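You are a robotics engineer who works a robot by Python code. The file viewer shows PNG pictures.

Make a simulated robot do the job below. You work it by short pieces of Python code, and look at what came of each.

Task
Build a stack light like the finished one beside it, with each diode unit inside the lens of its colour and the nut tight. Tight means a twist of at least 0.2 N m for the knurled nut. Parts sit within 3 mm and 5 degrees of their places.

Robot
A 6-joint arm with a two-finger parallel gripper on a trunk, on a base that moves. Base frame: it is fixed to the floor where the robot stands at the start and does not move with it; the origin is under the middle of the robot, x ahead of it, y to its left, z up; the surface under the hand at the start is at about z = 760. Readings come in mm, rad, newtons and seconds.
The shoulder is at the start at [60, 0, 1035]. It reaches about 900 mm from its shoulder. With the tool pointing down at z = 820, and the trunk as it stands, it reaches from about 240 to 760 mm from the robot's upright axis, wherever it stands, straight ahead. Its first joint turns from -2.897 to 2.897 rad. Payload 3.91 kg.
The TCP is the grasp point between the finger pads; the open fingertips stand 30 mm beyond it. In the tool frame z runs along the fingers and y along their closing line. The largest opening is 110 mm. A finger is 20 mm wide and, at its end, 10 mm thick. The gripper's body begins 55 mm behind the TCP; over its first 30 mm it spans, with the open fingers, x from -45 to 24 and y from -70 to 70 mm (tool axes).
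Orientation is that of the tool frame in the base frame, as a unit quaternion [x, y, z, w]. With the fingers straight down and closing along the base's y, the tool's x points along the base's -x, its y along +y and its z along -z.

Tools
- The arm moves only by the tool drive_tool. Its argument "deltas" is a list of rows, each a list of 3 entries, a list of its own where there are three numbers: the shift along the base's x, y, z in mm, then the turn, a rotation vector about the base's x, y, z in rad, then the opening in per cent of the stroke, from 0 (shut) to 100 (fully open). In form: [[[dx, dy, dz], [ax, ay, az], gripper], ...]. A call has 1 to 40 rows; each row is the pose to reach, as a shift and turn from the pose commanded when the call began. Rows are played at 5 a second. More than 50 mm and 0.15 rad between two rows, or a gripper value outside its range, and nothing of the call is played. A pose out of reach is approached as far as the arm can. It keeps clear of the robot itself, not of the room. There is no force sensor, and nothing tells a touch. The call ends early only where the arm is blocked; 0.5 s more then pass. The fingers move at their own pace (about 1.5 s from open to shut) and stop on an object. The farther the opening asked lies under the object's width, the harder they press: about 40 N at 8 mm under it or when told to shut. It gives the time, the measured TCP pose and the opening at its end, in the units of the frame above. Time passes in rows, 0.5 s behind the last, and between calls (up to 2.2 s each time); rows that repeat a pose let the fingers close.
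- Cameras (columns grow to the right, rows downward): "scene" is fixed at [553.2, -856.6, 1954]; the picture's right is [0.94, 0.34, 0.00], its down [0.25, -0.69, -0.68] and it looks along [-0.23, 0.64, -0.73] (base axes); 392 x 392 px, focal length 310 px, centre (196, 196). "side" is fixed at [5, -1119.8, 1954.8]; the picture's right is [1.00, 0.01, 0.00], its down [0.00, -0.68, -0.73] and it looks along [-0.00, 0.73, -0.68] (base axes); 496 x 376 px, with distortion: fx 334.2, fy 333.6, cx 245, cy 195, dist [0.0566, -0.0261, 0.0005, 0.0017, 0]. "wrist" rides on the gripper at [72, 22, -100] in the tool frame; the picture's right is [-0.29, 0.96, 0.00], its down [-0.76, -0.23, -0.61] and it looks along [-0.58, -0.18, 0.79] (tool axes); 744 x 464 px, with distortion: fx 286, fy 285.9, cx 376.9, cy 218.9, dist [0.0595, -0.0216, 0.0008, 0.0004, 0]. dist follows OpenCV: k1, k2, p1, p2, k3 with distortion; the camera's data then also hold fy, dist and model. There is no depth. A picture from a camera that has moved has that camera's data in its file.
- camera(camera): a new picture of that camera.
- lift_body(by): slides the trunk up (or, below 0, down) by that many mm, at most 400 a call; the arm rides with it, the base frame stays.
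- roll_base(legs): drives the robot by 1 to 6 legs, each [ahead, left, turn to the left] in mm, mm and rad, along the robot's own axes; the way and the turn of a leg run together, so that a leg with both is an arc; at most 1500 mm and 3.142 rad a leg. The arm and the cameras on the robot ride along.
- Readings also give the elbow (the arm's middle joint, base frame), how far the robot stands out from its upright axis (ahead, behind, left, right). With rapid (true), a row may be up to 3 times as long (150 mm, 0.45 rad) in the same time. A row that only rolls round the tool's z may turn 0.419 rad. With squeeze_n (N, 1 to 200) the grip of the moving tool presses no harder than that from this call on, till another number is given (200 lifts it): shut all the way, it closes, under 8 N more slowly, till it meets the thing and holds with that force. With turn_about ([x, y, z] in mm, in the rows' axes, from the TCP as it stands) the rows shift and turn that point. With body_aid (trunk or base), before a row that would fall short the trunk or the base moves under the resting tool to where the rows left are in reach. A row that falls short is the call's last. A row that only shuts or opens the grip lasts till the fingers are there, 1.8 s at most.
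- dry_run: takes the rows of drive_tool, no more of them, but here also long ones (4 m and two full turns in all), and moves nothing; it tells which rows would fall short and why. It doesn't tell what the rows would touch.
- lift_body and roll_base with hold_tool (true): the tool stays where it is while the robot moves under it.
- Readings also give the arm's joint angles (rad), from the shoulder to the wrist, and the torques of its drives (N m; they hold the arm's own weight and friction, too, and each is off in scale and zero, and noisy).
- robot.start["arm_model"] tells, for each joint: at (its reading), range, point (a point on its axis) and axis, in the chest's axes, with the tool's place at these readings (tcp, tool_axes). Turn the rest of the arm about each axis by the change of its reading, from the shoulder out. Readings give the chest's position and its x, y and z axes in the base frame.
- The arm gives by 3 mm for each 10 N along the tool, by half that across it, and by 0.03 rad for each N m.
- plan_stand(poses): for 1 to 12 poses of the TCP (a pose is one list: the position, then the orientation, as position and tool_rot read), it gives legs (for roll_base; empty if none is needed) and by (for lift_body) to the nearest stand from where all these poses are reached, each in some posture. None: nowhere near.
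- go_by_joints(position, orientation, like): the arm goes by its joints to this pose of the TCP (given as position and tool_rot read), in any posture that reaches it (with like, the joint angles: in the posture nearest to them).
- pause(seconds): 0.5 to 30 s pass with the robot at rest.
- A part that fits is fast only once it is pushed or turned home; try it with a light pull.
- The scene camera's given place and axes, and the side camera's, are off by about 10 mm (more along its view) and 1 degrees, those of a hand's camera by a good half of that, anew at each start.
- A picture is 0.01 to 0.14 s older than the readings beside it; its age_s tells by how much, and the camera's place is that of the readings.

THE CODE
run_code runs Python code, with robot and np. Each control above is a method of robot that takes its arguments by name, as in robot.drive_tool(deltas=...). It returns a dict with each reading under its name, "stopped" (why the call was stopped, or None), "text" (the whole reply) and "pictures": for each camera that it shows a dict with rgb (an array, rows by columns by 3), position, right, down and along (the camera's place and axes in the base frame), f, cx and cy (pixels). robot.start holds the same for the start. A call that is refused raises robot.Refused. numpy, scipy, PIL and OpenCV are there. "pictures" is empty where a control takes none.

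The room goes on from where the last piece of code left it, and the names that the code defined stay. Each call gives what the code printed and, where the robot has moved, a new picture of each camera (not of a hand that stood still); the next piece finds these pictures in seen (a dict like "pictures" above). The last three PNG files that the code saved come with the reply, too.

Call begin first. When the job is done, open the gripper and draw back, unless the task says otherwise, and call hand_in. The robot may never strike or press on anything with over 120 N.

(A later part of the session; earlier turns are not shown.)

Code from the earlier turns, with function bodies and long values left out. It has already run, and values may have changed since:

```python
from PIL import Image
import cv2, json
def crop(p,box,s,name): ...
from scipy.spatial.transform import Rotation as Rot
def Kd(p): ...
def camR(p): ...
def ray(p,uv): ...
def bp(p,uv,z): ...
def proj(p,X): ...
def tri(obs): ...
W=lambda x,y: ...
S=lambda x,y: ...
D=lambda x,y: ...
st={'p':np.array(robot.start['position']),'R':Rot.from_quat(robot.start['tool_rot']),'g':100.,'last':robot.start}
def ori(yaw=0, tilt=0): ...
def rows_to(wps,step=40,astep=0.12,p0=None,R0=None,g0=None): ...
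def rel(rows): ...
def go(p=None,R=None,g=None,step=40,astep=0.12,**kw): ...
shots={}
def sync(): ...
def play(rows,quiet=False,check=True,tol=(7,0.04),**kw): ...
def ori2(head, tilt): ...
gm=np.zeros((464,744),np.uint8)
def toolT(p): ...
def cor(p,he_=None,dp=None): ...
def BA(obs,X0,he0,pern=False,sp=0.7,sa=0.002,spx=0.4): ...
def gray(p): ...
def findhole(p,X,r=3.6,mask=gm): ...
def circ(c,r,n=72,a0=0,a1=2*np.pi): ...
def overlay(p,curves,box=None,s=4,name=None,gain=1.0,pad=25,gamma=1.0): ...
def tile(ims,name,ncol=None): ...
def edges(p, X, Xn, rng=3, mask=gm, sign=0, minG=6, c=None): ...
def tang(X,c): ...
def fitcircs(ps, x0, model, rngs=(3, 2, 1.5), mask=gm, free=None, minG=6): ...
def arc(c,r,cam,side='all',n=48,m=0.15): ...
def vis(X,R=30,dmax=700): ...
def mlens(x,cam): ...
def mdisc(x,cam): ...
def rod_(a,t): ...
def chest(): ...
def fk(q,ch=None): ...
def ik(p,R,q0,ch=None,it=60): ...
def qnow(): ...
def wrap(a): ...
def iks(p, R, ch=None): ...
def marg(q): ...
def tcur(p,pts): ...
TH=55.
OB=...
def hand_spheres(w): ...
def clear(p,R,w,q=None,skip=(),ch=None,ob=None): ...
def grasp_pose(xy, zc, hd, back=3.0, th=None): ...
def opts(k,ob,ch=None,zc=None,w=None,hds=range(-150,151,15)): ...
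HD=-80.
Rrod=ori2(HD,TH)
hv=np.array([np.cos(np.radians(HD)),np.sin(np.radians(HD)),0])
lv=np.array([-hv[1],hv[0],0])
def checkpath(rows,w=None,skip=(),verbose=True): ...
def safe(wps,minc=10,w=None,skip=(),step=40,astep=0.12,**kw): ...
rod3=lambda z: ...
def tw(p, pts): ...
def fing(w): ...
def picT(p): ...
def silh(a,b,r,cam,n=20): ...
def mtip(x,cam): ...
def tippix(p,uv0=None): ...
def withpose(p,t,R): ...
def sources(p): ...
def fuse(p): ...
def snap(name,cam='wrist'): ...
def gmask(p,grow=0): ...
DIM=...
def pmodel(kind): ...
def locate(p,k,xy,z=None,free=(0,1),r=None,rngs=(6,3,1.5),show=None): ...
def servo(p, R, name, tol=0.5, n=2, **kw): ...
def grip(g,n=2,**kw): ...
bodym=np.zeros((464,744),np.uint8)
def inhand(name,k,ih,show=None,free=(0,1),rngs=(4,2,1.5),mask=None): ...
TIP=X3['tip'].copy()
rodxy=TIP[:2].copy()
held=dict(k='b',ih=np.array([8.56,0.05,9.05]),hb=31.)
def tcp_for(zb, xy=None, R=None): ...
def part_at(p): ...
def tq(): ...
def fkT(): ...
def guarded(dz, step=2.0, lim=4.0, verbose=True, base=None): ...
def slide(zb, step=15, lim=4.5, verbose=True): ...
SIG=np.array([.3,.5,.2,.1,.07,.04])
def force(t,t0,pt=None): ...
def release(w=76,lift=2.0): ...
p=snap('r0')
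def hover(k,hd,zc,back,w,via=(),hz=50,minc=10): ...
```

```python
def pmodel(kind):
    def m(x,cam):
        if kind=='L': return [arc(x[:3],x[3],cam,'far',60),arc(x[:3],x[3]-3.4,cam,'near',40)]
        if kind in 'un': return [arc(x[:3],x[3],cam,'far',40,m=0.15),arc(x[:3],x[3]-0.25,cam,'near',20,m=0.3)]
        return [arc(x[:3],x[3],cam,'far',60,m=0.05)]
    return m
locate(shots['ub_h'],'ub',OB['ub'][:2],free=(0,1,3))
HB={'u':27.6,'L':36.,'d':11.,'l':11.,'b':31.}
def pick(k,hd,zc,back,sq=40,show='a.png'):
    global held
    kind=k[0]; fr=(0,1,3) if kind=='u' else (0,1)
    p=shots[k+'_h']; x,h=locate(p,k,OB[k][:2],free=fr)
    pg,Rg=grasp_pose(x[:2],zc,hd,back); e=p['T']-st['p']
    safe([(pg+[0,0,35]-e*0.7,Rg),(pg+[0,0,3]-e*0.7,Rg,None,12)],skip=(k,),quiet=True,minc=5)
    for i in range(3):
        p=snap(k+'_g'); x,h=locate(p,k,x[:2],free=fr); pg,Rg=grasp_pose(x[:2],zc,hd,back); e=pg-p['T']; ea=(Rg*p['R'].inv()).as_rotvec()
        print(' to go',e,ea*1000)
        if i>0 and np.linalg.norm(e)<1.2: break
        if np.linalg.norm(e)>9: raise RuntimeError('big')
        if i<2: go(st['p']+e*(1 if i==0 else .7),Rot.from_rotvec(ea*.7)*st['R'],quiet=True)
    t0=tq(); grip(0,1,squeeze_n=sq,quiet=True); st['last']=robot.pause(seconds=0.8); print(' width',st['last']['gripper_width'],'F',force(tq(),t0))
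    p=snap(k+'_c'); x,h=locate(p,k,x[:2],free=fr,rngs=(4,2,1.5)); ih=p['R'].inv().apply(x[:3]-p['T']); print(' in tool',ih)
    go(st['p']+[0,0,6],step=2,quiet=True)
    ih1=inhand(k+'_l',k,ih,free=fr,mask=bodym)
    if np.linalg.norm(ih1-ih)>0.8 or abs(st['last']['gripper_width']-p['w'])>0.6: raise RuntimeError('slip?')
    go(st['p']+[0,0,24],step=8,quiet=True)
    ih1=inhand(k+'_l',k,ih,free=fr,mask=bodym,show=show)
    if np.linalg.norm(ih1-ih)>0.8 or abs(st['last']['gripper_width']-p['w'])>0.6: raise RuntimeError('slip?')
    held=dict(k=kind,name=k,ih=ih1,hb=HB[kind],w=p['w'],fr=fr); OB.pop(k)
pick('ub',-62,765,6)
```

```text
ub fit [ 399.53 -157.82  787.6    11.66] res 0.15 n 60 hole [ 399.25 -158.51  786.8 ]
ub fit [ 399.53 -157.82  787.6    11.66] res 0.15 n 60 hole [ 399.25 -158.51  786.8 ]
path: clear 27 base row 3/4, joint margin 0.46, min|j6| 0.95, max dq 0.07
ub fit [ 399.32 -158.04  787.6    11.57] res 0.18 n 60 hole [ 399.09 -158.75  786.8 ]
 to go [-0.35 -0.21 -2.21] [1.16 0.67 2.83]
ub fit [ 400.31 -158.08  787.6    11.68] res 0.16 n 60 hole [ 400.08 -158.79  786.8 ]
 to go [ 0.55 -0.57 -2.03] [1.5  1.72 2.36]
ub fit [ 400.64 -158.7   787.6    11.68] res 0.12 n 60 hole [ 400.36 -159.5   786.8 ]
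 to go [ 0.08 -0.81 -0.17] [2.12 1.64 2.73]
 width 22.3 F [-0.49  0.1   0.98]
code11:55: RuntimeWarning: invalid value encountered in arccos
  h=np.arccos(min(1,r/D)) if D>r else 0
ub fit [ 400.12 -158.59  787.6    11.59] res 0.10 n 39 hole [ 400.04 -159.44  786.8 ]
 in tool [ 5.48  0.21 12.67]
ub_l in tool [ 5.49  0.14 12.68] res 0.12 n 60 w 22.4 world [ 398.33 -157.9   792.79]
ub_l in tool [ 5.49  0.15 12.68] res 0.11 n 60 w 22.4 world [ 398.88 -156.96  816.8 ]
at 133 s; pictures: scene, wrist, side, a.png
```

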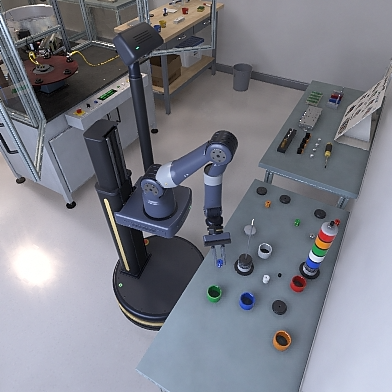

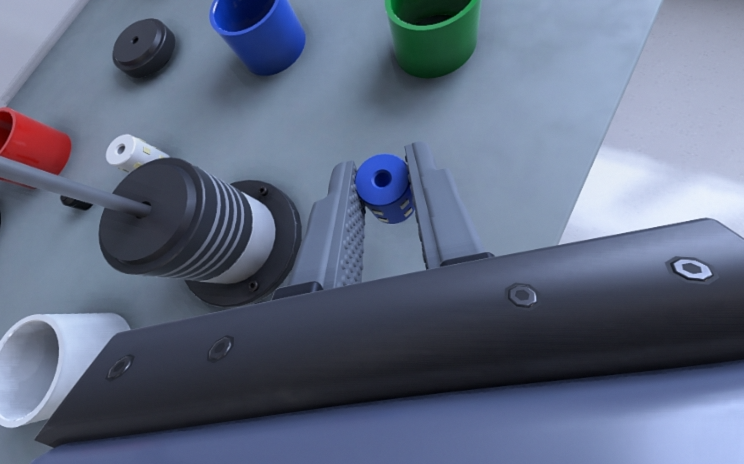

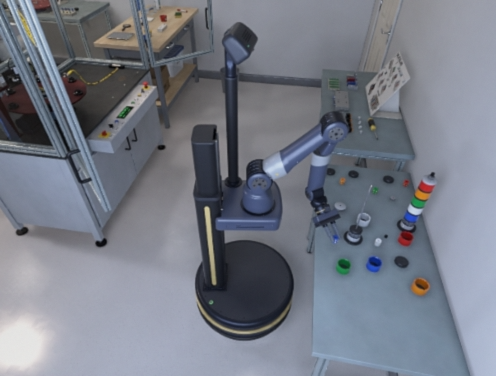

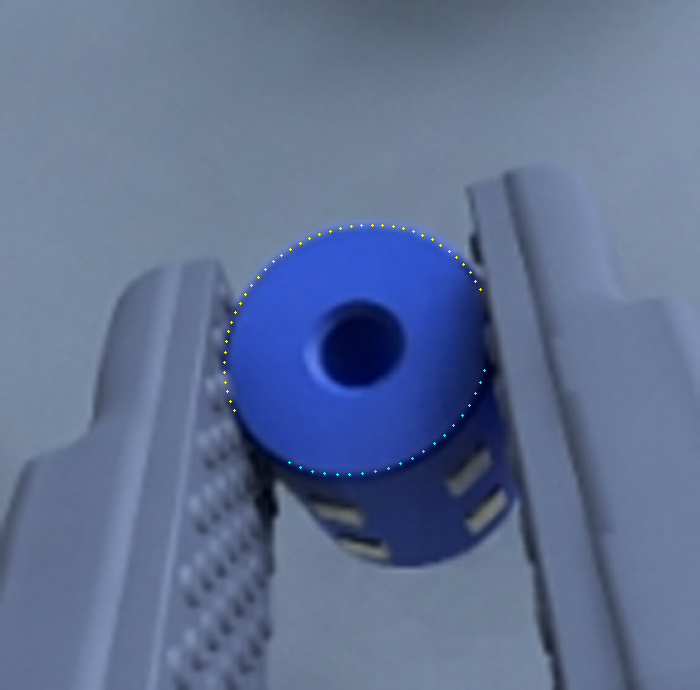

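```python
def guardF(dz,step=2.,lim=5.,t0=None,verbose=False):
    n=int(np.ceil(dz/step-1e-9)); ts=[tq() if t0 is None else t0]; log=[]
    for i in range(n):
        play([(st['p']-[0,0,dz/n],st['R'],st['g'])],quiet=True,check=False,tol=(12,0.06)); t=tq()
        F=force(t,np.median(ts[-5:],0)); log.append('%.1f:(%.0f,%.0f,%.1f)'%(st['p'][2],*F))
        if F[2]>lim or np.hypot(*F[:2])>20: print(' '.join(log),'CONTACT'); return False
        if F[2]<lim*0.4: ts.append(t)
    print(' '.join(log)); return True
def above(via,gap=6):
    safe(list(via)+[(tcp_for(TIP[2]+30)-hv*50,Rrod),(tcp_for(TIP[2]+20),Rrod),(tcp_for(TIP[2]+gap+4)-[.7,.7,0],Rrod,None,10)],w=held['w']+2,step=30,astep=0.09,minc=5,quiet=True)
    ih=inhand(held['name']+'_a',held['k'],held['ih'],free=held['fr'],mask=bodym)
    if np.linalg.norm(ih-held['ih'])>1 or abs(st['last']['gripper_width']-held['w'])>0.6: raise RuntimeError('slip?')
    p=shots[held['name']+'_a']; e=part_at(p)-TIP; ea=(Rrod*p['R'].inv()).as_rotvec(); print(' off',e,ea*1000)
    go(st['p']-[e[0]*.7,e[1]*.7,2],Rot.from_rotvec(ea*.6)*st['R'],quiet=True)
    p=snap('tmp'); e=part_at(p)-TIP; print(' off',e,(Rrod*p['R'].inv()).as_rotvec()*1000)
    go(st['p']-[e[0]*.5,e[1]*.5,e[2]-gap],quiet=True)
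    p=snap('tmp'); e=part_at(p)-TIP; print(' off',e)
def thread(depth=10):
    ok=guardF(6+depth,2,5)
    ih=inhand(held['name']+'_t',held['k'],held['ih'],free=held['fr'],mask=bodym); print(' off',part_at(shots[held['name']+'_t'])-TIP)
    if not ok or np.linalg.norm(ih-held['ih'])>1: raise RuntimeError('not threaded')
def slide(zb,step=15,lim=7):
    z1=tcp_for(zb)[2]; n=int(np.ceil((st['p'][2]-z1)/step)); dz=(st['p'][2]-z1)/n; t0=tq(); log=[]
    for i in range(n):
        play([(st['p']-[0,0,dz/2],st['R'],st['g']),(st['p']-[0,0,dz],st['R'],st['g'])],quiet=True,check=False,tol=(9,0.05)); t=tq(); F=force(t,t0); dev=fkT()-st['p']
        log.append('%.0f:%.1f'%(st['p'][2],F[2]))
        if F[2]>lim or dev[2]>3.5 or abs(st['last']['gripper_width']-held['w'])>1.5: print(' '.join(log),F,dev,st['last']['gripper_width']); raise RuntimeError('contact/slip')
        t0=t
    print(' '.join(log))
def seat(zexp,before=6,after=4):
    slide(zexp+before)
    ok=guardF(before+after,1.25,3.5)
    ih=inhand(held['name']+'_s',held['k'],held['ih'],free=held['fr'],mask=bodym); z=part_at(shots[held['name']+'_s']); print(' underside at',z,'expected',zexp,'cmd',st['p'][2]-tcp_for(0)[2])
    if ok or abs(z[2]-zexp)>2.2: raise RuntimeError('seat?')
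    return z
above([(st['p']+[-10,40,100],),([400,-40,1130],)])
thread()
seat(825.5)
```

```text
path: clear 16 rod row 19/20, joint margin 0.39, min|j6| 0.89, max dq 0.15
ub_a in tool [ 5.56  0.11 12.79] res 0.19 n 60 w 22.4 world [ 497.06 -116.23 1119.3 ]
 off [ 0.58 -0.37  9.69] [-0.76  2.67  3.01]
 off [-0.43  0.03  8.73] [-0.66  1.83  2.97]
 off [0.85 0.36 5.76]
1115.7:(0,-1,-0.0) 1113.7:(0,-0,-0.3) 1111.7:(0,-1,-0.3) 1109.7:(0,0,0.1) 1107.7:(0,-1,-0.7) 1105.7:(0,0,0.1) 1103.7:(-0,1,-0.0) 1101.7:(0,0,-0.2)
ub_t in tool [ 5.56  0.11 12.78] res 0.18 n 60 w 22.4 world [ 496.21 -114.89 1098.86]
 off [ -0.31   0.98 -10.75]
1087:0.8 1072:-0.3 1057:0.3 1042:-0.1 1027:-0.3 1012:-0.5 997:0.3 982:0.1 967:-0.4 952:0.1 937:-0.3 922:-0.1 907:0.5 892:-0.8 877:0.1 862:-0.3
860.6:(-0,0,-0.6) 859.4:(-0,0,-0.0) 858.1:(0,-0,-0.7) 856.9:(-0,0,0.5) 855.6:(0,-1,1.8) 854.4:(0,-1,6.5) CONTACT
ub_s in tool [ 5.57  0.23 12.8 ] res 0.16 n 53 w 22.3 world [ 496.34 -115.21  854.37]
 underside at [ 496.45 -115.09  826.77] expected 825.5 cmd 823.9999999999994
at 158 s; pictures: scene, wrist, side
```

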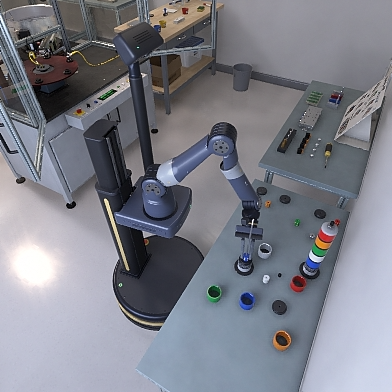

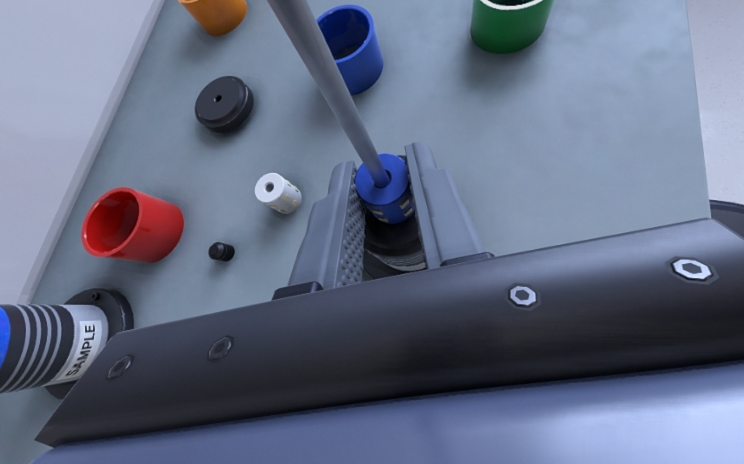

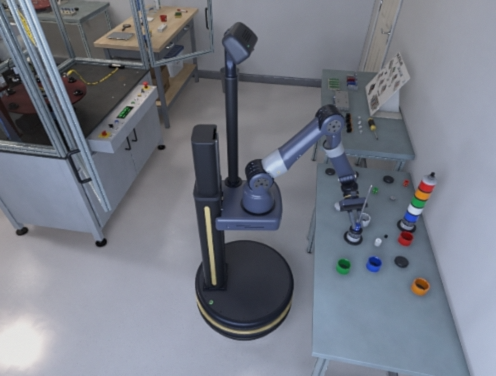

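```python
def leave(w):
    release(w)
    safe([(st['p']+[0,0,35]-hv*15,None,None,15),(st['p']+[0,0,70]-hv*90,None,None,30)],skip=('stack','base'),quiet=True)
    return snap('left')
p=leave(50); OB['stack'][3]=856
overlay(p,[circ(rod3(854),12,24)],s=None,name='a.png',pad=60)
toR=[([440,-10,1170],Rrod),([440,-40,1190],ori(100,0)),([440,-120,1190],ori(0,0)),([450,-230,1190],ori(-105,0))]
x=hover('Lb',75,766,6,78,via=toR+[([500,-300,1100],ori2(75,TH))])
```

```text
open 50.2
path: clear 18 rod row 0/6, joint margin 0.78, min|j6| 1.05, max dq 0.06
path: clear 24 Lb row 61/62, joint margin 0.01, min|j6| 1.27, max dq 0.12
Lb fit [ 544.07 -271.38  796.     28.05] res 0.10 n 100 hole None
at 175 s; pictures: scene, wrist, side, a.png, b.png
```

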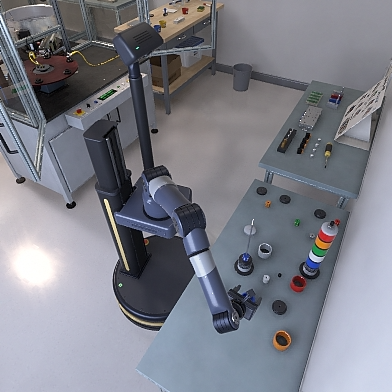

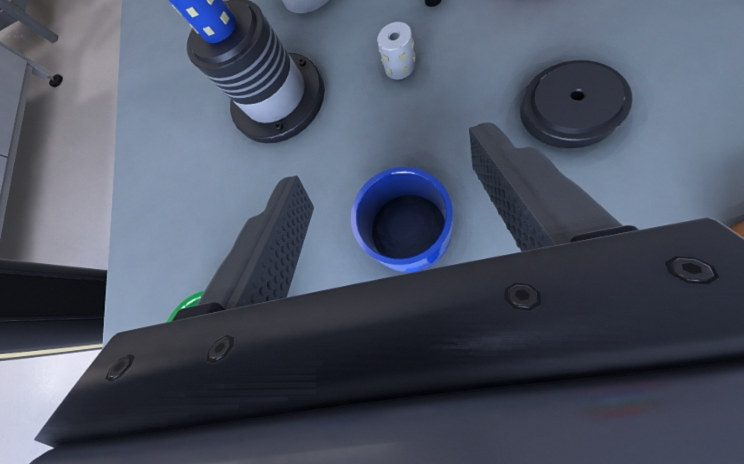

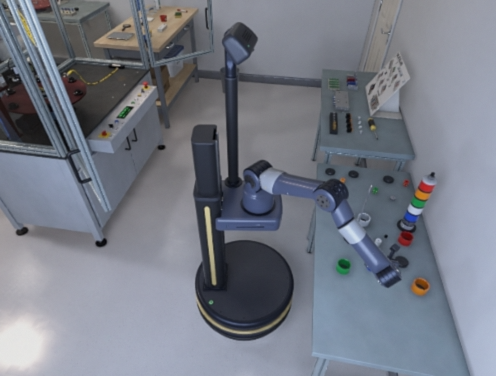

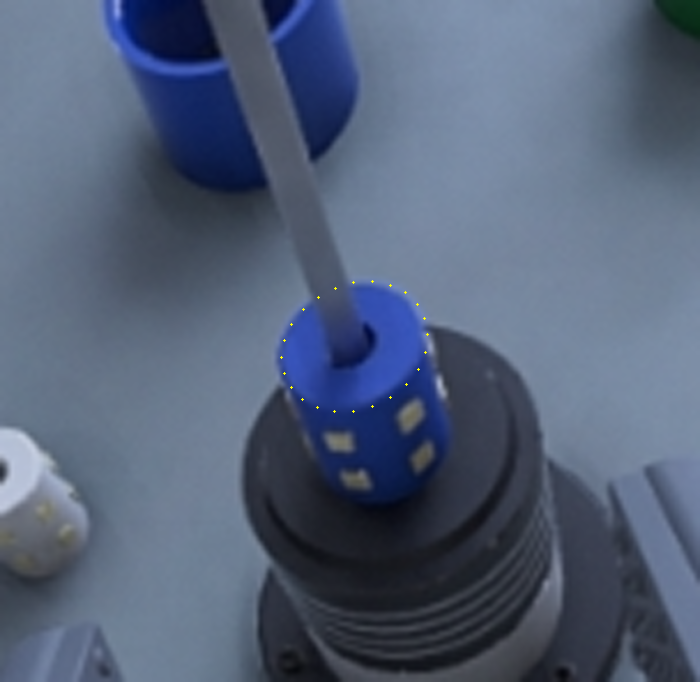

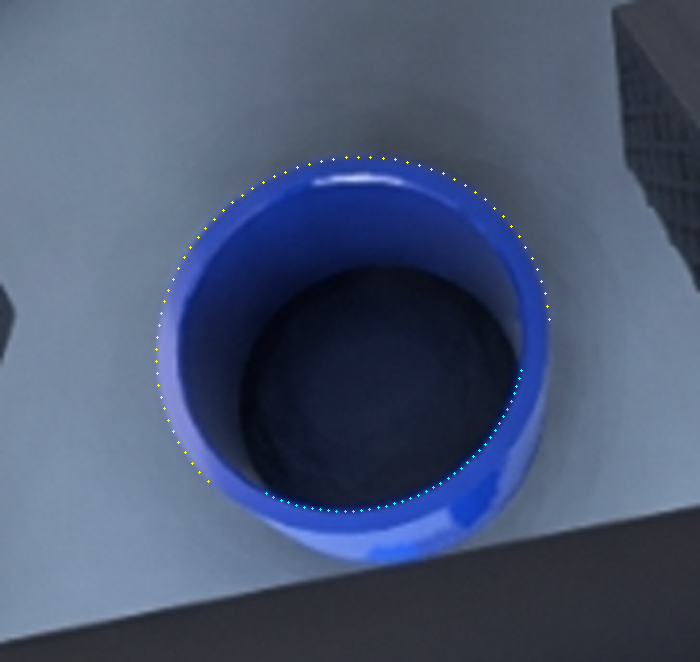

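```python
pick('Lb',75,768,7)
```

```text
Lb fit [ 544.06 -271.38  796.     28.05] res 0.10 n 100 hole None
path: clear 36 Lg row 3/4, joint margin 0.37, min|j6| 1.62, max dq 0.02
Lb fit [ 543.76 -271.38  796.     28.05] res 0.42 n 95 hole None
 to go [-1.04 -0.3  -2.94] [-1.95  0.02 -1.18]
Lb fit [ 543.71 -271.13  796.     28.05] res 0.40 n 96 hole None
 to go [-0.13  0.43 -1.2 ] [-0.72 -0.39 -0.74]
Lb fit [ 544.06 -270.51  796.     28.05] res 0.21 n 97 hole None
 to go [ 0.53  0.41 -0.69] [-1.23 -0.03 -1.23]
 width 54.2 F [ 0.66  0.24 -0.31]
Lb fit [ 543.87 -270.74  796.     28.05] res 0.20 n 73 hole None
 in tool [8.72 0.1  8.77]
Lb_l in tool [8.64 0.24 8.65] res 0.21 n 100 w 54.2 world [ 543.59 -270.88  801.42]
Lb_l in tool [8.77 0.21 8.83] res 0.20 n 100 w 54.2 world [ 542.57 -271.41  825.2 ]
at 182 s; pictures: scene, wrist, side, a.png
```

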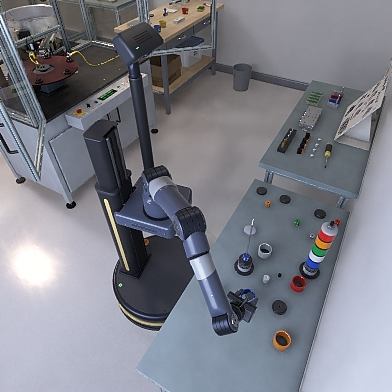

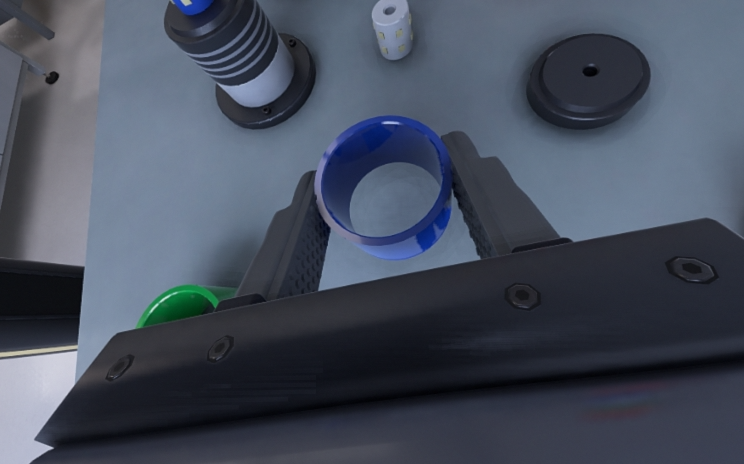

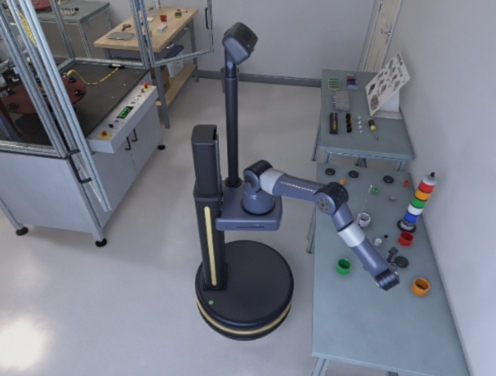

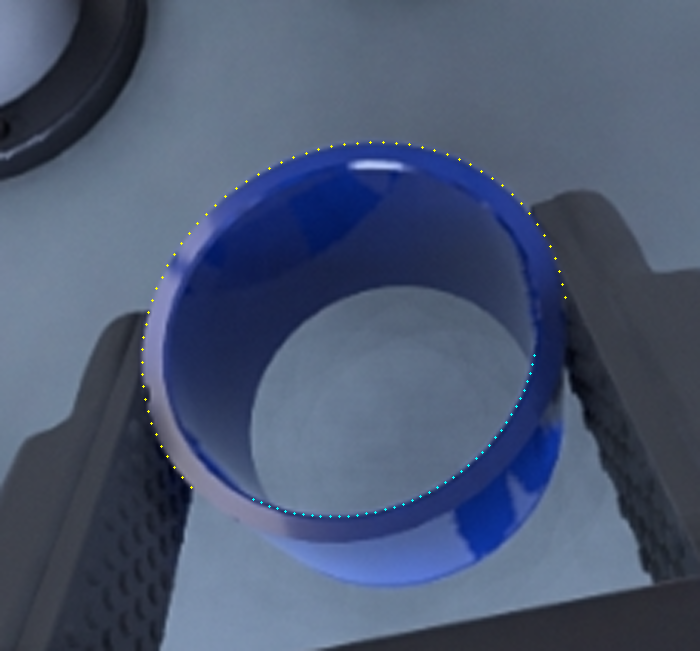

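```python
def side(h):
    global HD,Rrod,hv,lv
    HD=h; Rrod=ori2(HD,TH); hv=np.array([np.cos(np.radians(HD)),np.sin(np.radians(HD)),0]); lv=np.array([-hv[1],hv[0],0])
side(52.)
above([(st['p']+[-10,-10,120],),(tcp_for(TIP[2]+30)-hv*130,Rrod)])
p=shots['tmp']; ims=[overlay(p,[circ(TIP,2.3,12)],s=None,pad=14)]
ok=guardF(30,5); p=snap('tipR1'); ims.append(overlay(p,[circ(TIP,2.3,12)],s=None,pad=14))
ok=guardF(20,5); p=snap('tipR2'); ims.append(overlay(p,[circ(TIP,2.3,12)],s=None,pad=14))
tile([cv2.resize(i,None,fx=.7,fy=.7) for i in ims],'a.png')
```

```text
path: clear 29 rod row 20/21, joint margin 0.24, min|j6| 1.38, max dq 0.11
Lb_a in tool [8.78 0.2  8.85] res 0.28 n 100 w 54.2 world [ 495.84 -114.81 1127.96]
 off [-0.67  0.87  9.95] [ 0.28 -0.28 -4.37]
 off [-0.35 -0.61  6.43] [ 0.63 -1.75  4.77]
 off [ 0.35 -0.97  6.12]
1118.5:(-0,-0,0.1) 1113.5:(0,-0,-0.2) 1108.5:(1,0,-0.2) 1103.5:(0,0,-0.1) 1098.5:(-0,-0,0.1) 1093.5:(0,0,0.3)
1088.5:(0,0,-0.0) 1083.5:(-0,-1,0.1) 1078.5:(0,0,-0.2) 1073.5:(0,0,-0.0)
at 193 s; pictures: scene, wrist, side, a.png
```

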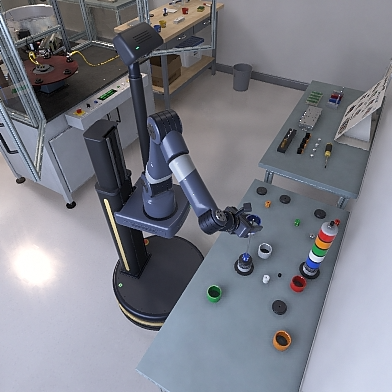

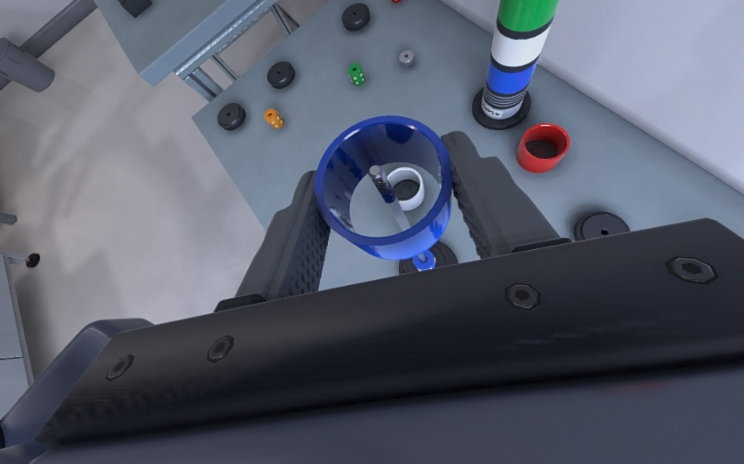

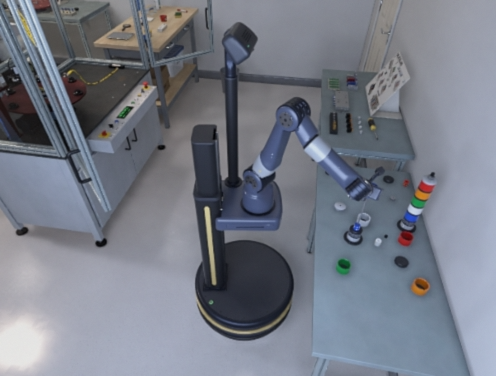

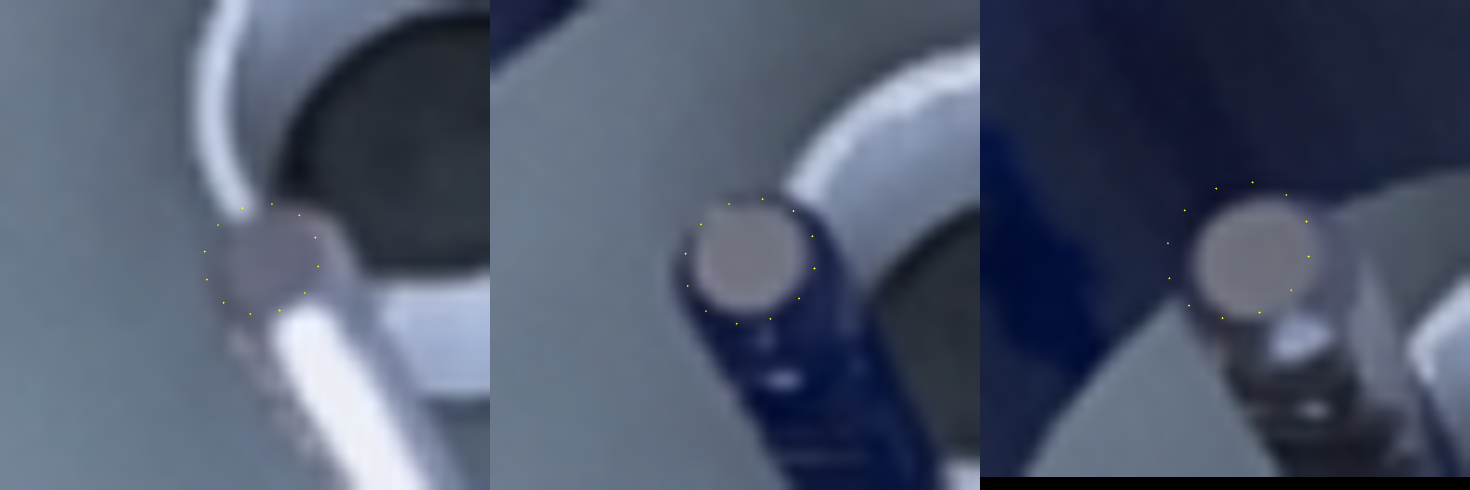

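```python
RODB=np.array([496.9,-115.2])
def seat(zexp,before=6,after=4,centre=False,lim=3.5):
    slide(zexp+before+(3 if centre else 0))
    if centre:
        for i in range(2):
            p=snap('tmp'); e=part_at(p)[:2]-RODB; print(' centre',e)
            go(st['p']-[e[0]*.6,e[1]*.6,1.5],quiet=True)
    ok=guardF(before+after,1.25,lim)
    ih=inhand(held['name']+'_s',held['k'],held['ih'],free=held['fr'],mask=bodym); z=part_at(shots[held['name']+'_s']); print(' underside at',z,'expected',zexp,'cmd',st['p'][2]-tcp_for(0)[2])
    if ok or abs(z[2]-zexp)>2.2: raise RuntimeError('seat?')
    return z
print(clear(tcp_for(821),Rrod,78,iks(tcp_for(821),Rrod)[0],skip=('base','stack')))
seat(822,before=8,centre=True)
```

```text
(np.float64(32.07209232238499), 'rod')
1059:0.2 1044:-0.4 1029:0.0 1014:-0.1 1000:0.3 985:-0.6 970:-0.4 955:1.0 941:-0.2 926:-0.3 911:-0.4 896:-0.2 882:0.0 867:-0.4
 centre [-0.09 -1.67]
 centre [ 0.69 -0.1 ]
862.7:(-1,-1,0.2) 861.5:(-0,0,-0.0) 860.3:(-1,-1,1.0) 859.1:(1,0,-0.6) 857.9:(1,-0,0.5) 856.7:(1,-1,4.0) CONTACT
Lb_s in tool [8.79 0.17 8.87] res 0.21 n 95 w 54.2 world [ 496.97 -115.5   858.65]
 underside at [ 496.94 -115.54  822.65] expected 822 cmd 822.7999999999996
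at 208 s; pictures: scene, wrist, side
```

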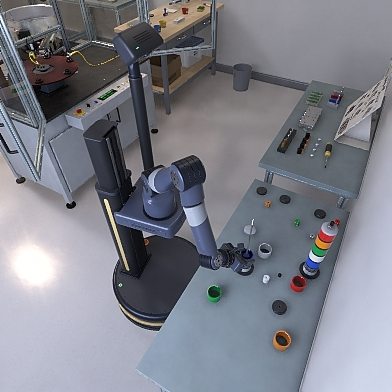

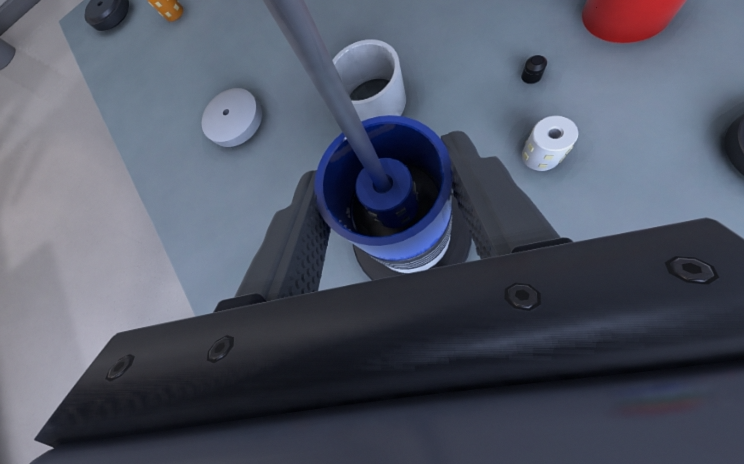

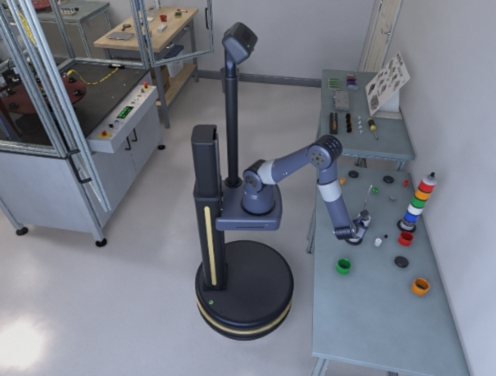

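```python
p=leave(78); OB['stack'][3]=860
locate(p,'Lb',rodxy,858.4,show='a.png')
x=hover('d4',20,763,4,78,via=[([480,-280,930],ori2(30,TH))])
```

```text
open 78.0
path: clear 32 rod row 0/6, joint margin 0.76, min|j6| 1.07, max dq 0.06
Lb fit [ 496.04 -115.24  858.4    28.05] res 0.10 n 96 hole None
path: clear 40 d4 row 10/11, joint margin 0.80, min|j6| 0.75, max dq 0.09
d4 fit [ 668.08 -249.05  771.     28.05] res 0.10 n 60 hole [ 667.74 -249.47  774.2 ]
at 214 s; pictures: scene, wrist, side, a.png, b.png
```

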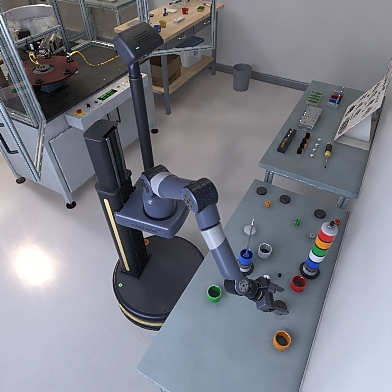

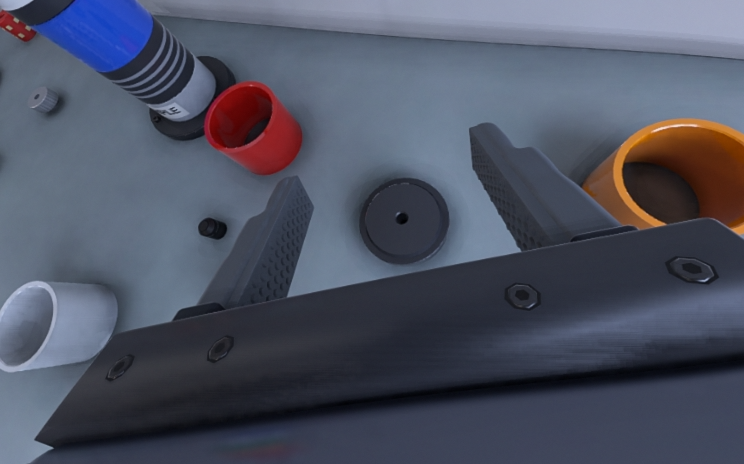

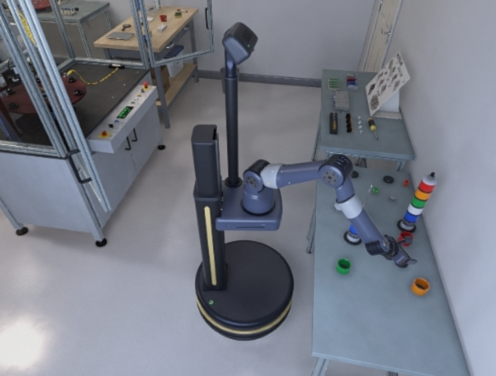

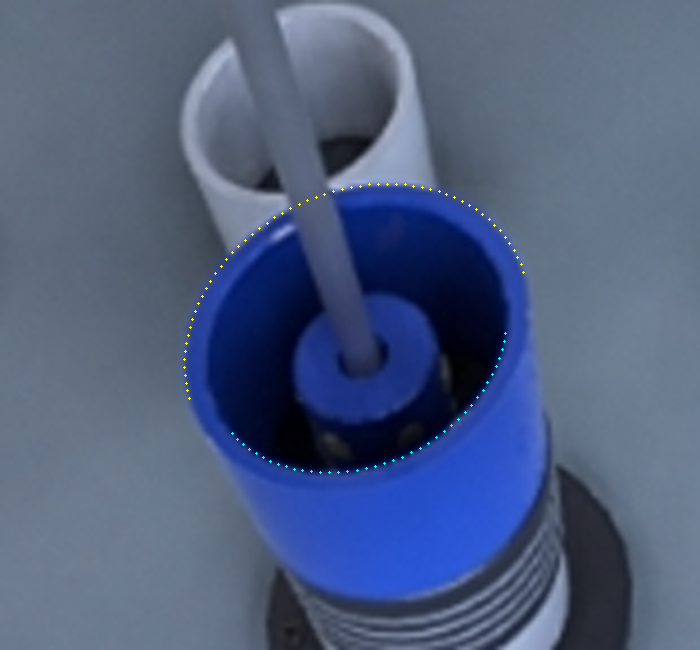

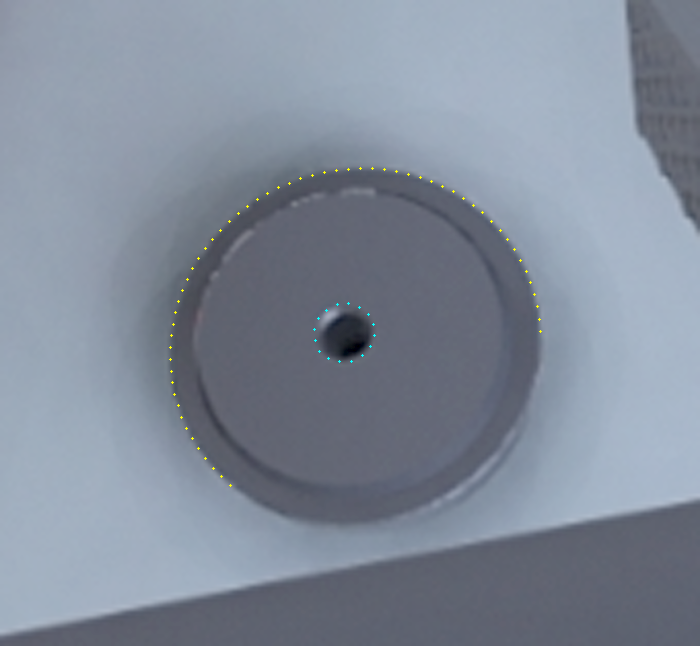

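```python
def msam(x,cam): return silh([x[0],x[1],x[3]],[x[0],x[1],x[4]],x[2],cam,40)
ss=['s4','s5','s6','s8','tipR2','t2','b14']
xs,e,n=fitcircs([shots[s] for s in ['s4','s5','s6','s8','tipR2']],[756.5,-37,28,825,1030],msam,free=[0,1,2],rngs=(5,3,2),mask=bodym); print(xs,e,n)
SAM=xs[:2].copy(); OB['sample'][:2]=SAM; OB['sbase'][:2]=SAM
def unwrap(p,xy,z0,z1,r=28.,half=.7,s=4):
    c=cor(p); d=c['position'][:2]-xy; a0=np.arctan2(d[1],d[0]); A,Z=np.meshgrid(a0+np.linspace(-half,half,120),np.arange(z1,z0,-1/s))
    X=np.stack([xy[0]+r*np.cos(A),xy[1]+r*np.sin(A),Z],-1); uv=proj(c,X.reshape(-1,3)).reshape(*Z.shape,2).astype(np.float32)
    im=cv2.remap(p['rgb'],uv[...,0],uv[...,1],cv2.INTER_CUBIC)
    return im
def ruler(z0,z1,s=4):
    im=np.full((int((z1-z0)*s),60,3),255,np.uint8)
    for z in range(z0,z1+1,2):
        y=int((z1-z)*s); cv2.line(im,(60-(14 if z%10==0 else 6),y),(60,y),(0,0,0),1)
        if z%10==0: cv2.putText(im,str(z),(0,y+4),0,.45,(0,0,0),1)
    return im
Image.fromarray(np.hstack([ruler(760,1070)]+[unwrap(shots[s],SAM,760,1070) for s in['s4','s6','s8','tipR2','d4_h','b0','t5','b16']]+[ruler(760,1070)[:,::1]])).save('a.png')
```

```text
code18:13: RuntimeWarning: invalid value encountered in sqrt
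  o=r*(d*r/D+sg*s*np.sqrt(1-(r/D)**2)); X=a*(1-t)+b*t+o; out.append((X,X+ax*0.01))
[ 763.1   -39.1    27.29  825.   1030.  ] 0.5437433748368528 358
at 214 s; pictures: a.png
```

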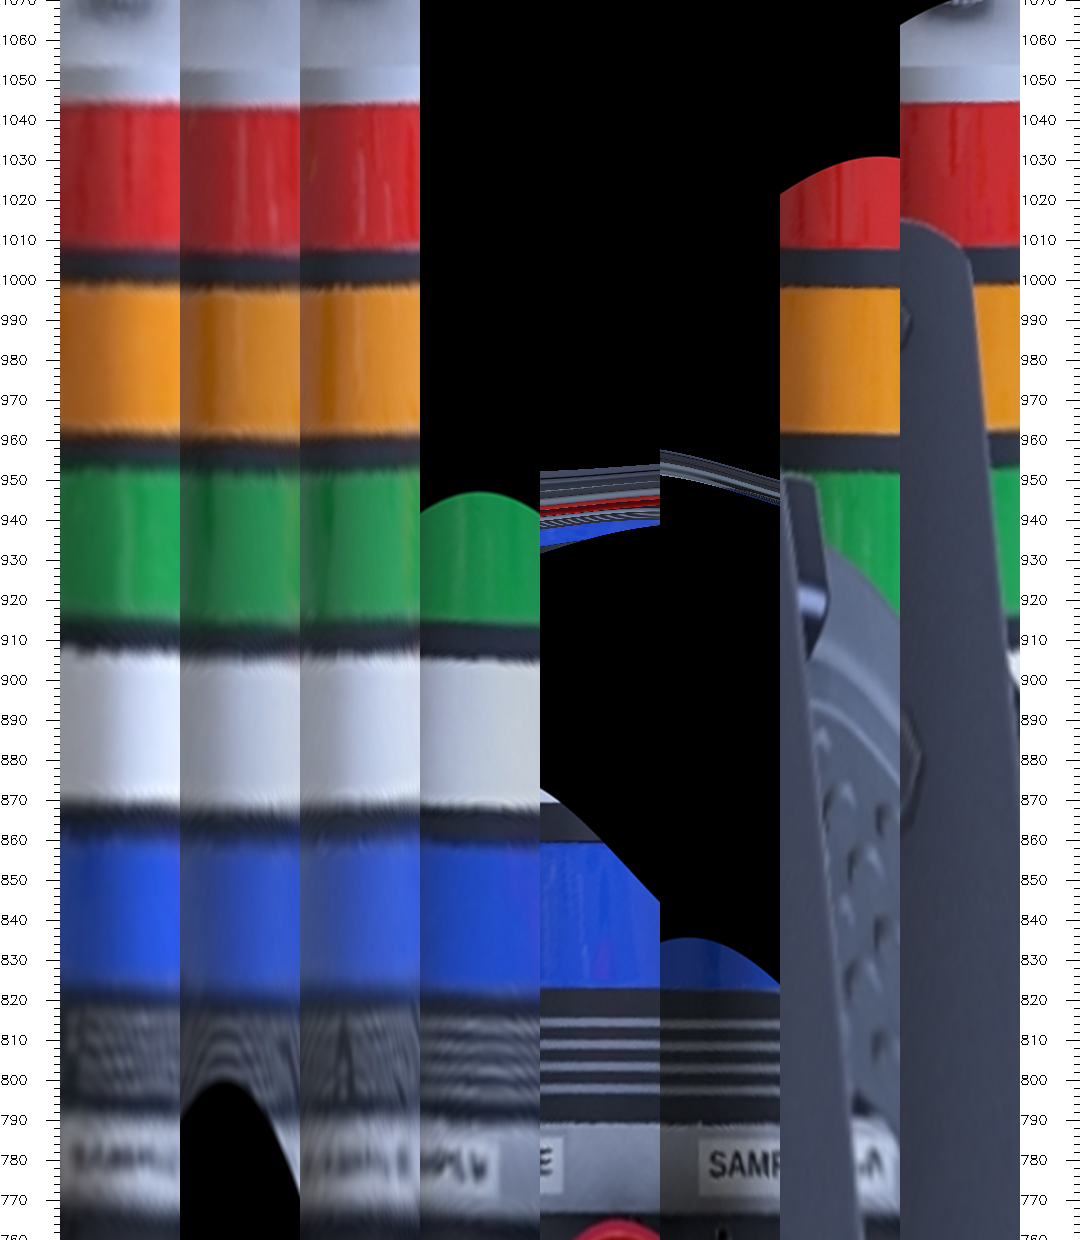

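```python
def mfar(x,cam): return [arc(x[:3],x[3],cam,'far',60,m=0.1)]
print(fitcircs([shots[s] for s in ['d4_h','Lb_h','Lb_l','Lb_c','b18','b19','ub_h','ub_l','ub_s']],[668,-249,772,27.8],mfar,mask=bodym))
print(fitcircs([shots[s] for s in ['s9','s10','s12','b0','b1','b2']],[669.5,67.5,792,27.8],mfar,mask=gm))
c=[668.0,-249.0]
tile([overlay(shots[s],[circ([*c,772.3],27.8),circ([*c,763],27.8),circ([*c,776],23),circ([*c,760],23)],s=None,gamma=.55,pad=8) for s in['Lb_c','ub_l']],'a.png')
Image.fromarray(np.hstack([ruler(750,790,10)]+[cv2.resize(np.clip(255*(unwrap(shots[s],np.array(c),750,790,s=10)/255.)**.55,0,255).astype(np.uint8),(300,400)) for s in['Lb_c','ub_l','ub_c','b19']])).save('b.png')
```

```text
(array([ 669.07, -248.41,  771.56,   27.58]), np.float64(0.4059267883527425), 503)
(array([668.26,  68.11, 793.35,  27.68]), np.float64(0.4962909490783997), 332)
at 214 s; pictures: a.png, b.png
```

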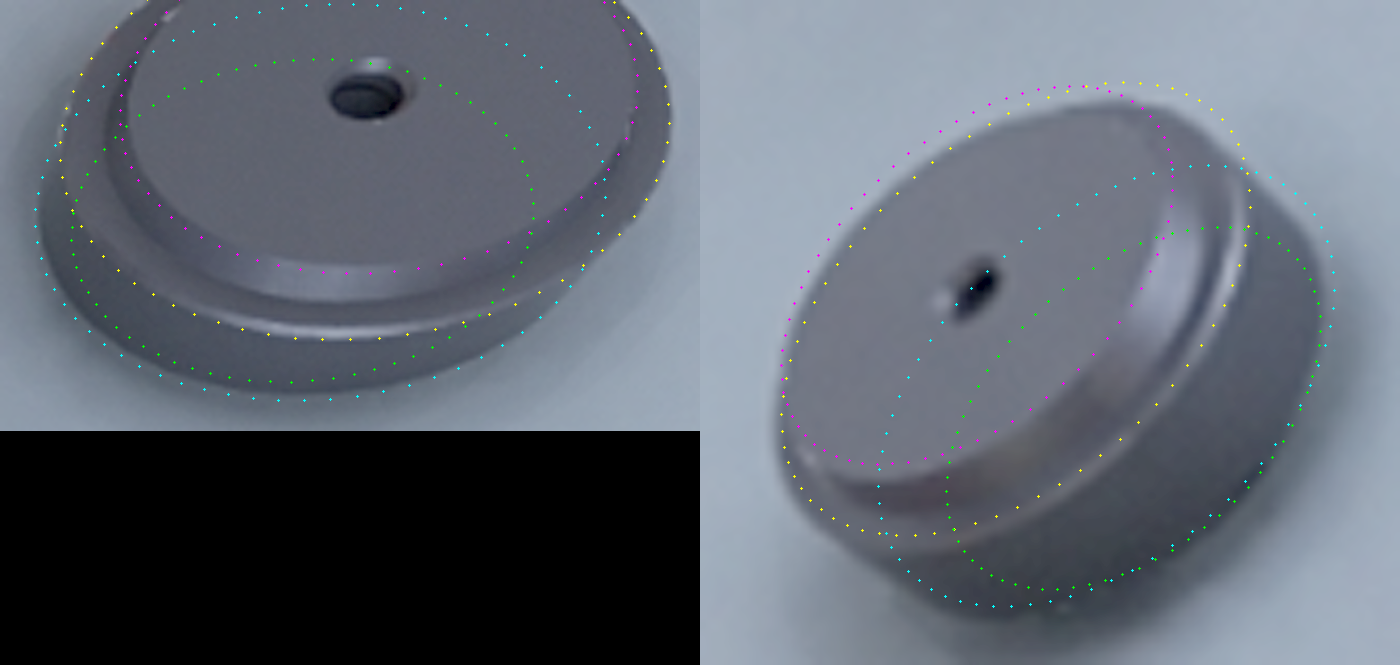

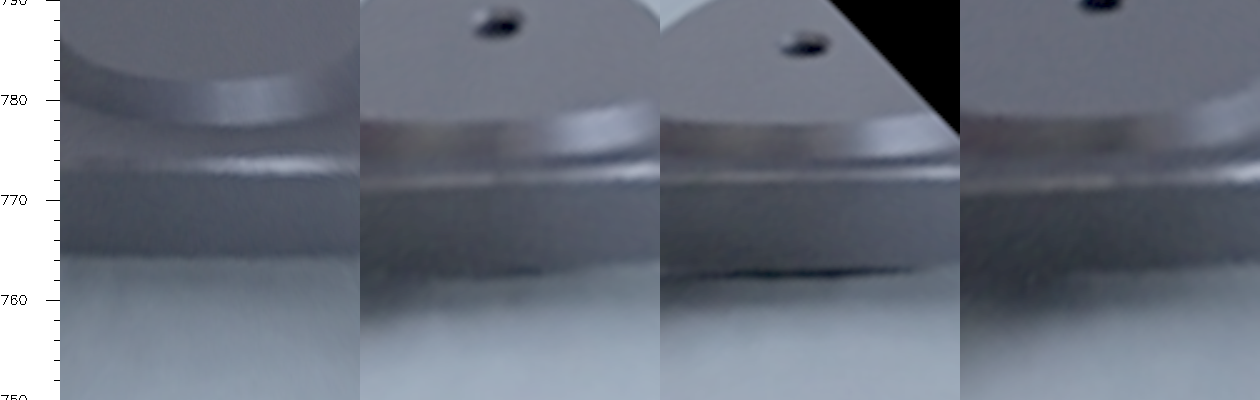

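```python
DIM['d']=dict(top=775.7,fl=772.3,r=27.75); HB['d']=12.3
pick('d4',20,762.3,4.5)
```

```text
d4 fit [ 667.81 -249.27  772.3    27.75] res 0.19 n 60 hole [ 667.6  -249.67  774.9 ]
path: clear 38 table row 3/4, joint margin 0.82, min|j6| 0.74, max dq 0.05
d4 fit [ 667.63 -248.75  772.3    27.75] res 0.18 n 55 hole [ 667.82 -248.71  774.9 ]
 to go [-0.5  -0.29 -2.76] [-3.45 -2.19  2.89]
d4 fit [ 667.72 -248.71  772.3    27.75] res 0.11 n 56 hole [ 668.   -248.57  774.9 ]
 to go [-0.26  0.48  0.29] [-3.54 -3.58  2.83]
 width 54.3 F [-0.45 -0.12 -0.08]
d4 fit [ 668.24 -248.85  772.3    27.75] res 0.19 n 39 hole [ 668.52 -248.71  774.9 ]
 in tool [-4.42  0.34 20.74]
d4_l in tool [-4.42  0.27 20.74] res 0.10 n 60 w 54.3 world [ 667.93 -248.87  777.71]
d4_l in tool [-4.41  0.23 20.76] res 0.10 n 60 w 54.3 world [ 667.78 -248.15  801.85]
at 220 s; pictures: scene, wrist, side, a.png
```

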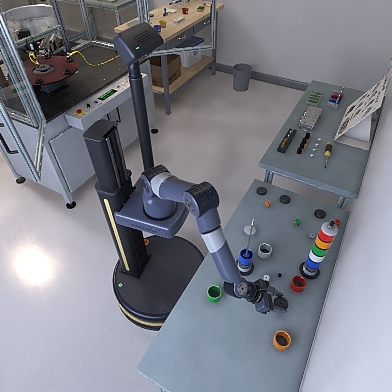

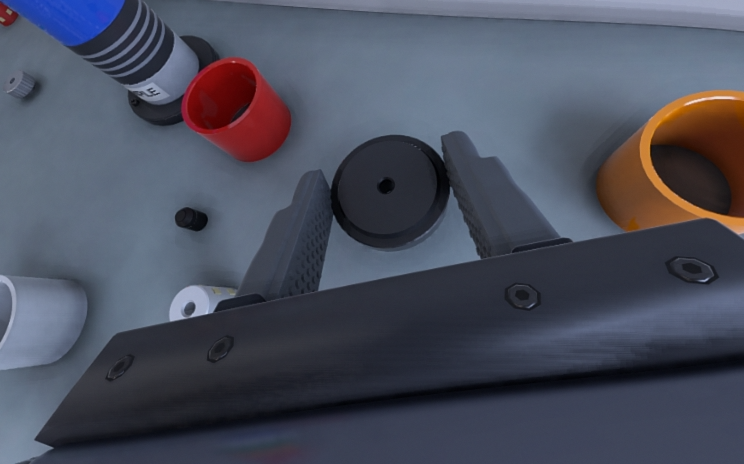

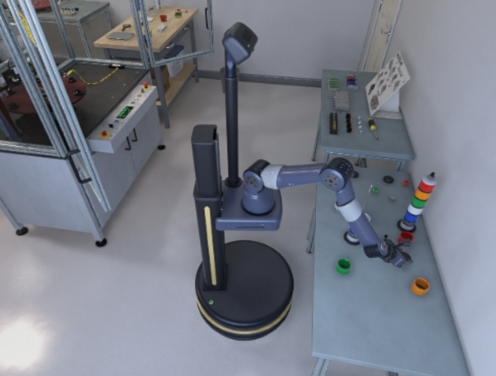

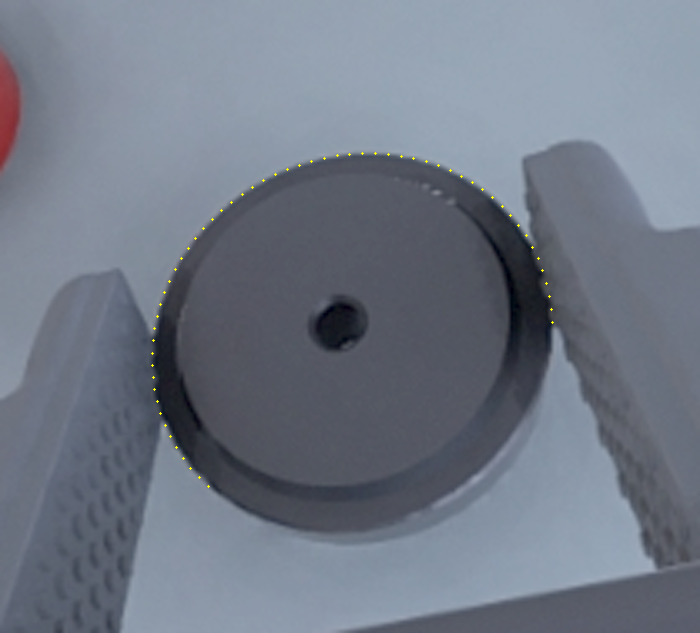

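```python
above([(st['p']+[-40,-10,120],),(tcp_for(TIP[2]+30)-hv*130,Rrod)])
thread(depth=12)
overlay(shots['d4_t'],[circ(TIP,2.3,12)],s=None,pad=50,name='a.png',gamma=.6)
seat(856.5)
```

```text
path: clear 26 rod row 21/22, joint margin 0.35, min|j6| 0.76, max dq 0.09
d4_a in tool [-4.4   0.21 20.77] res 0.10 n 60 w 54.3 world [ 496.31 -115.31 1104.09]
 off [-0.18  0.36  9.78] [ 1.11 -0.69  4.27]
 off [-0.33  0.21  7.71] [ 0.65 -1.35  3.78]
 off [-0.02 -0.22  5.8 ]
1114.1:(0,0,-0.5) 1112.1:(1,-0,0.1) 1110.1:(0,-0,0.2) 1108.1:(-0,-0,0.1) 1106.1:(-0,-0,-0.1) 1104.1:(0,-0,0.2) 1102.1:(0,1,-0.8) 1100.1:(-1,0,0.4) 1098.1:(-1,-1,0.4)
d4_t in tool [-4.41  0.22 20.76] res 0.10 n 60 w 54.3 world [ 496.99 -115.71 1082.3 ]
 off [  0.49  -0.03 -12.01]
1083:-0.4 1068:0.1 1054:-0.3 1039:0.8 1024:0.6 1009:-1.0 994:0.4 979:-0.6 965:0.1 950:-0.4 935:-0.1 920:0.5 905:-1.5 890:0.4
889.1:(2,1,-0.4) 887.8:(0,1,-0.6) 886.6:(0,0,-0.2) 885.3:(-0,1,1.3) 884.1:(-2,1,5.1) CONTACT
d4_s in tool [-4.39  0.24 20.79] res 0.11 n 56 w 54.3 world [ 497.38 -116.13  870.83]
 underside at [ 497.36 -116.17  858.53] expected 856.5 cmd 856.25
at 244 s; pictures: scene, wrist, side, a.png
```

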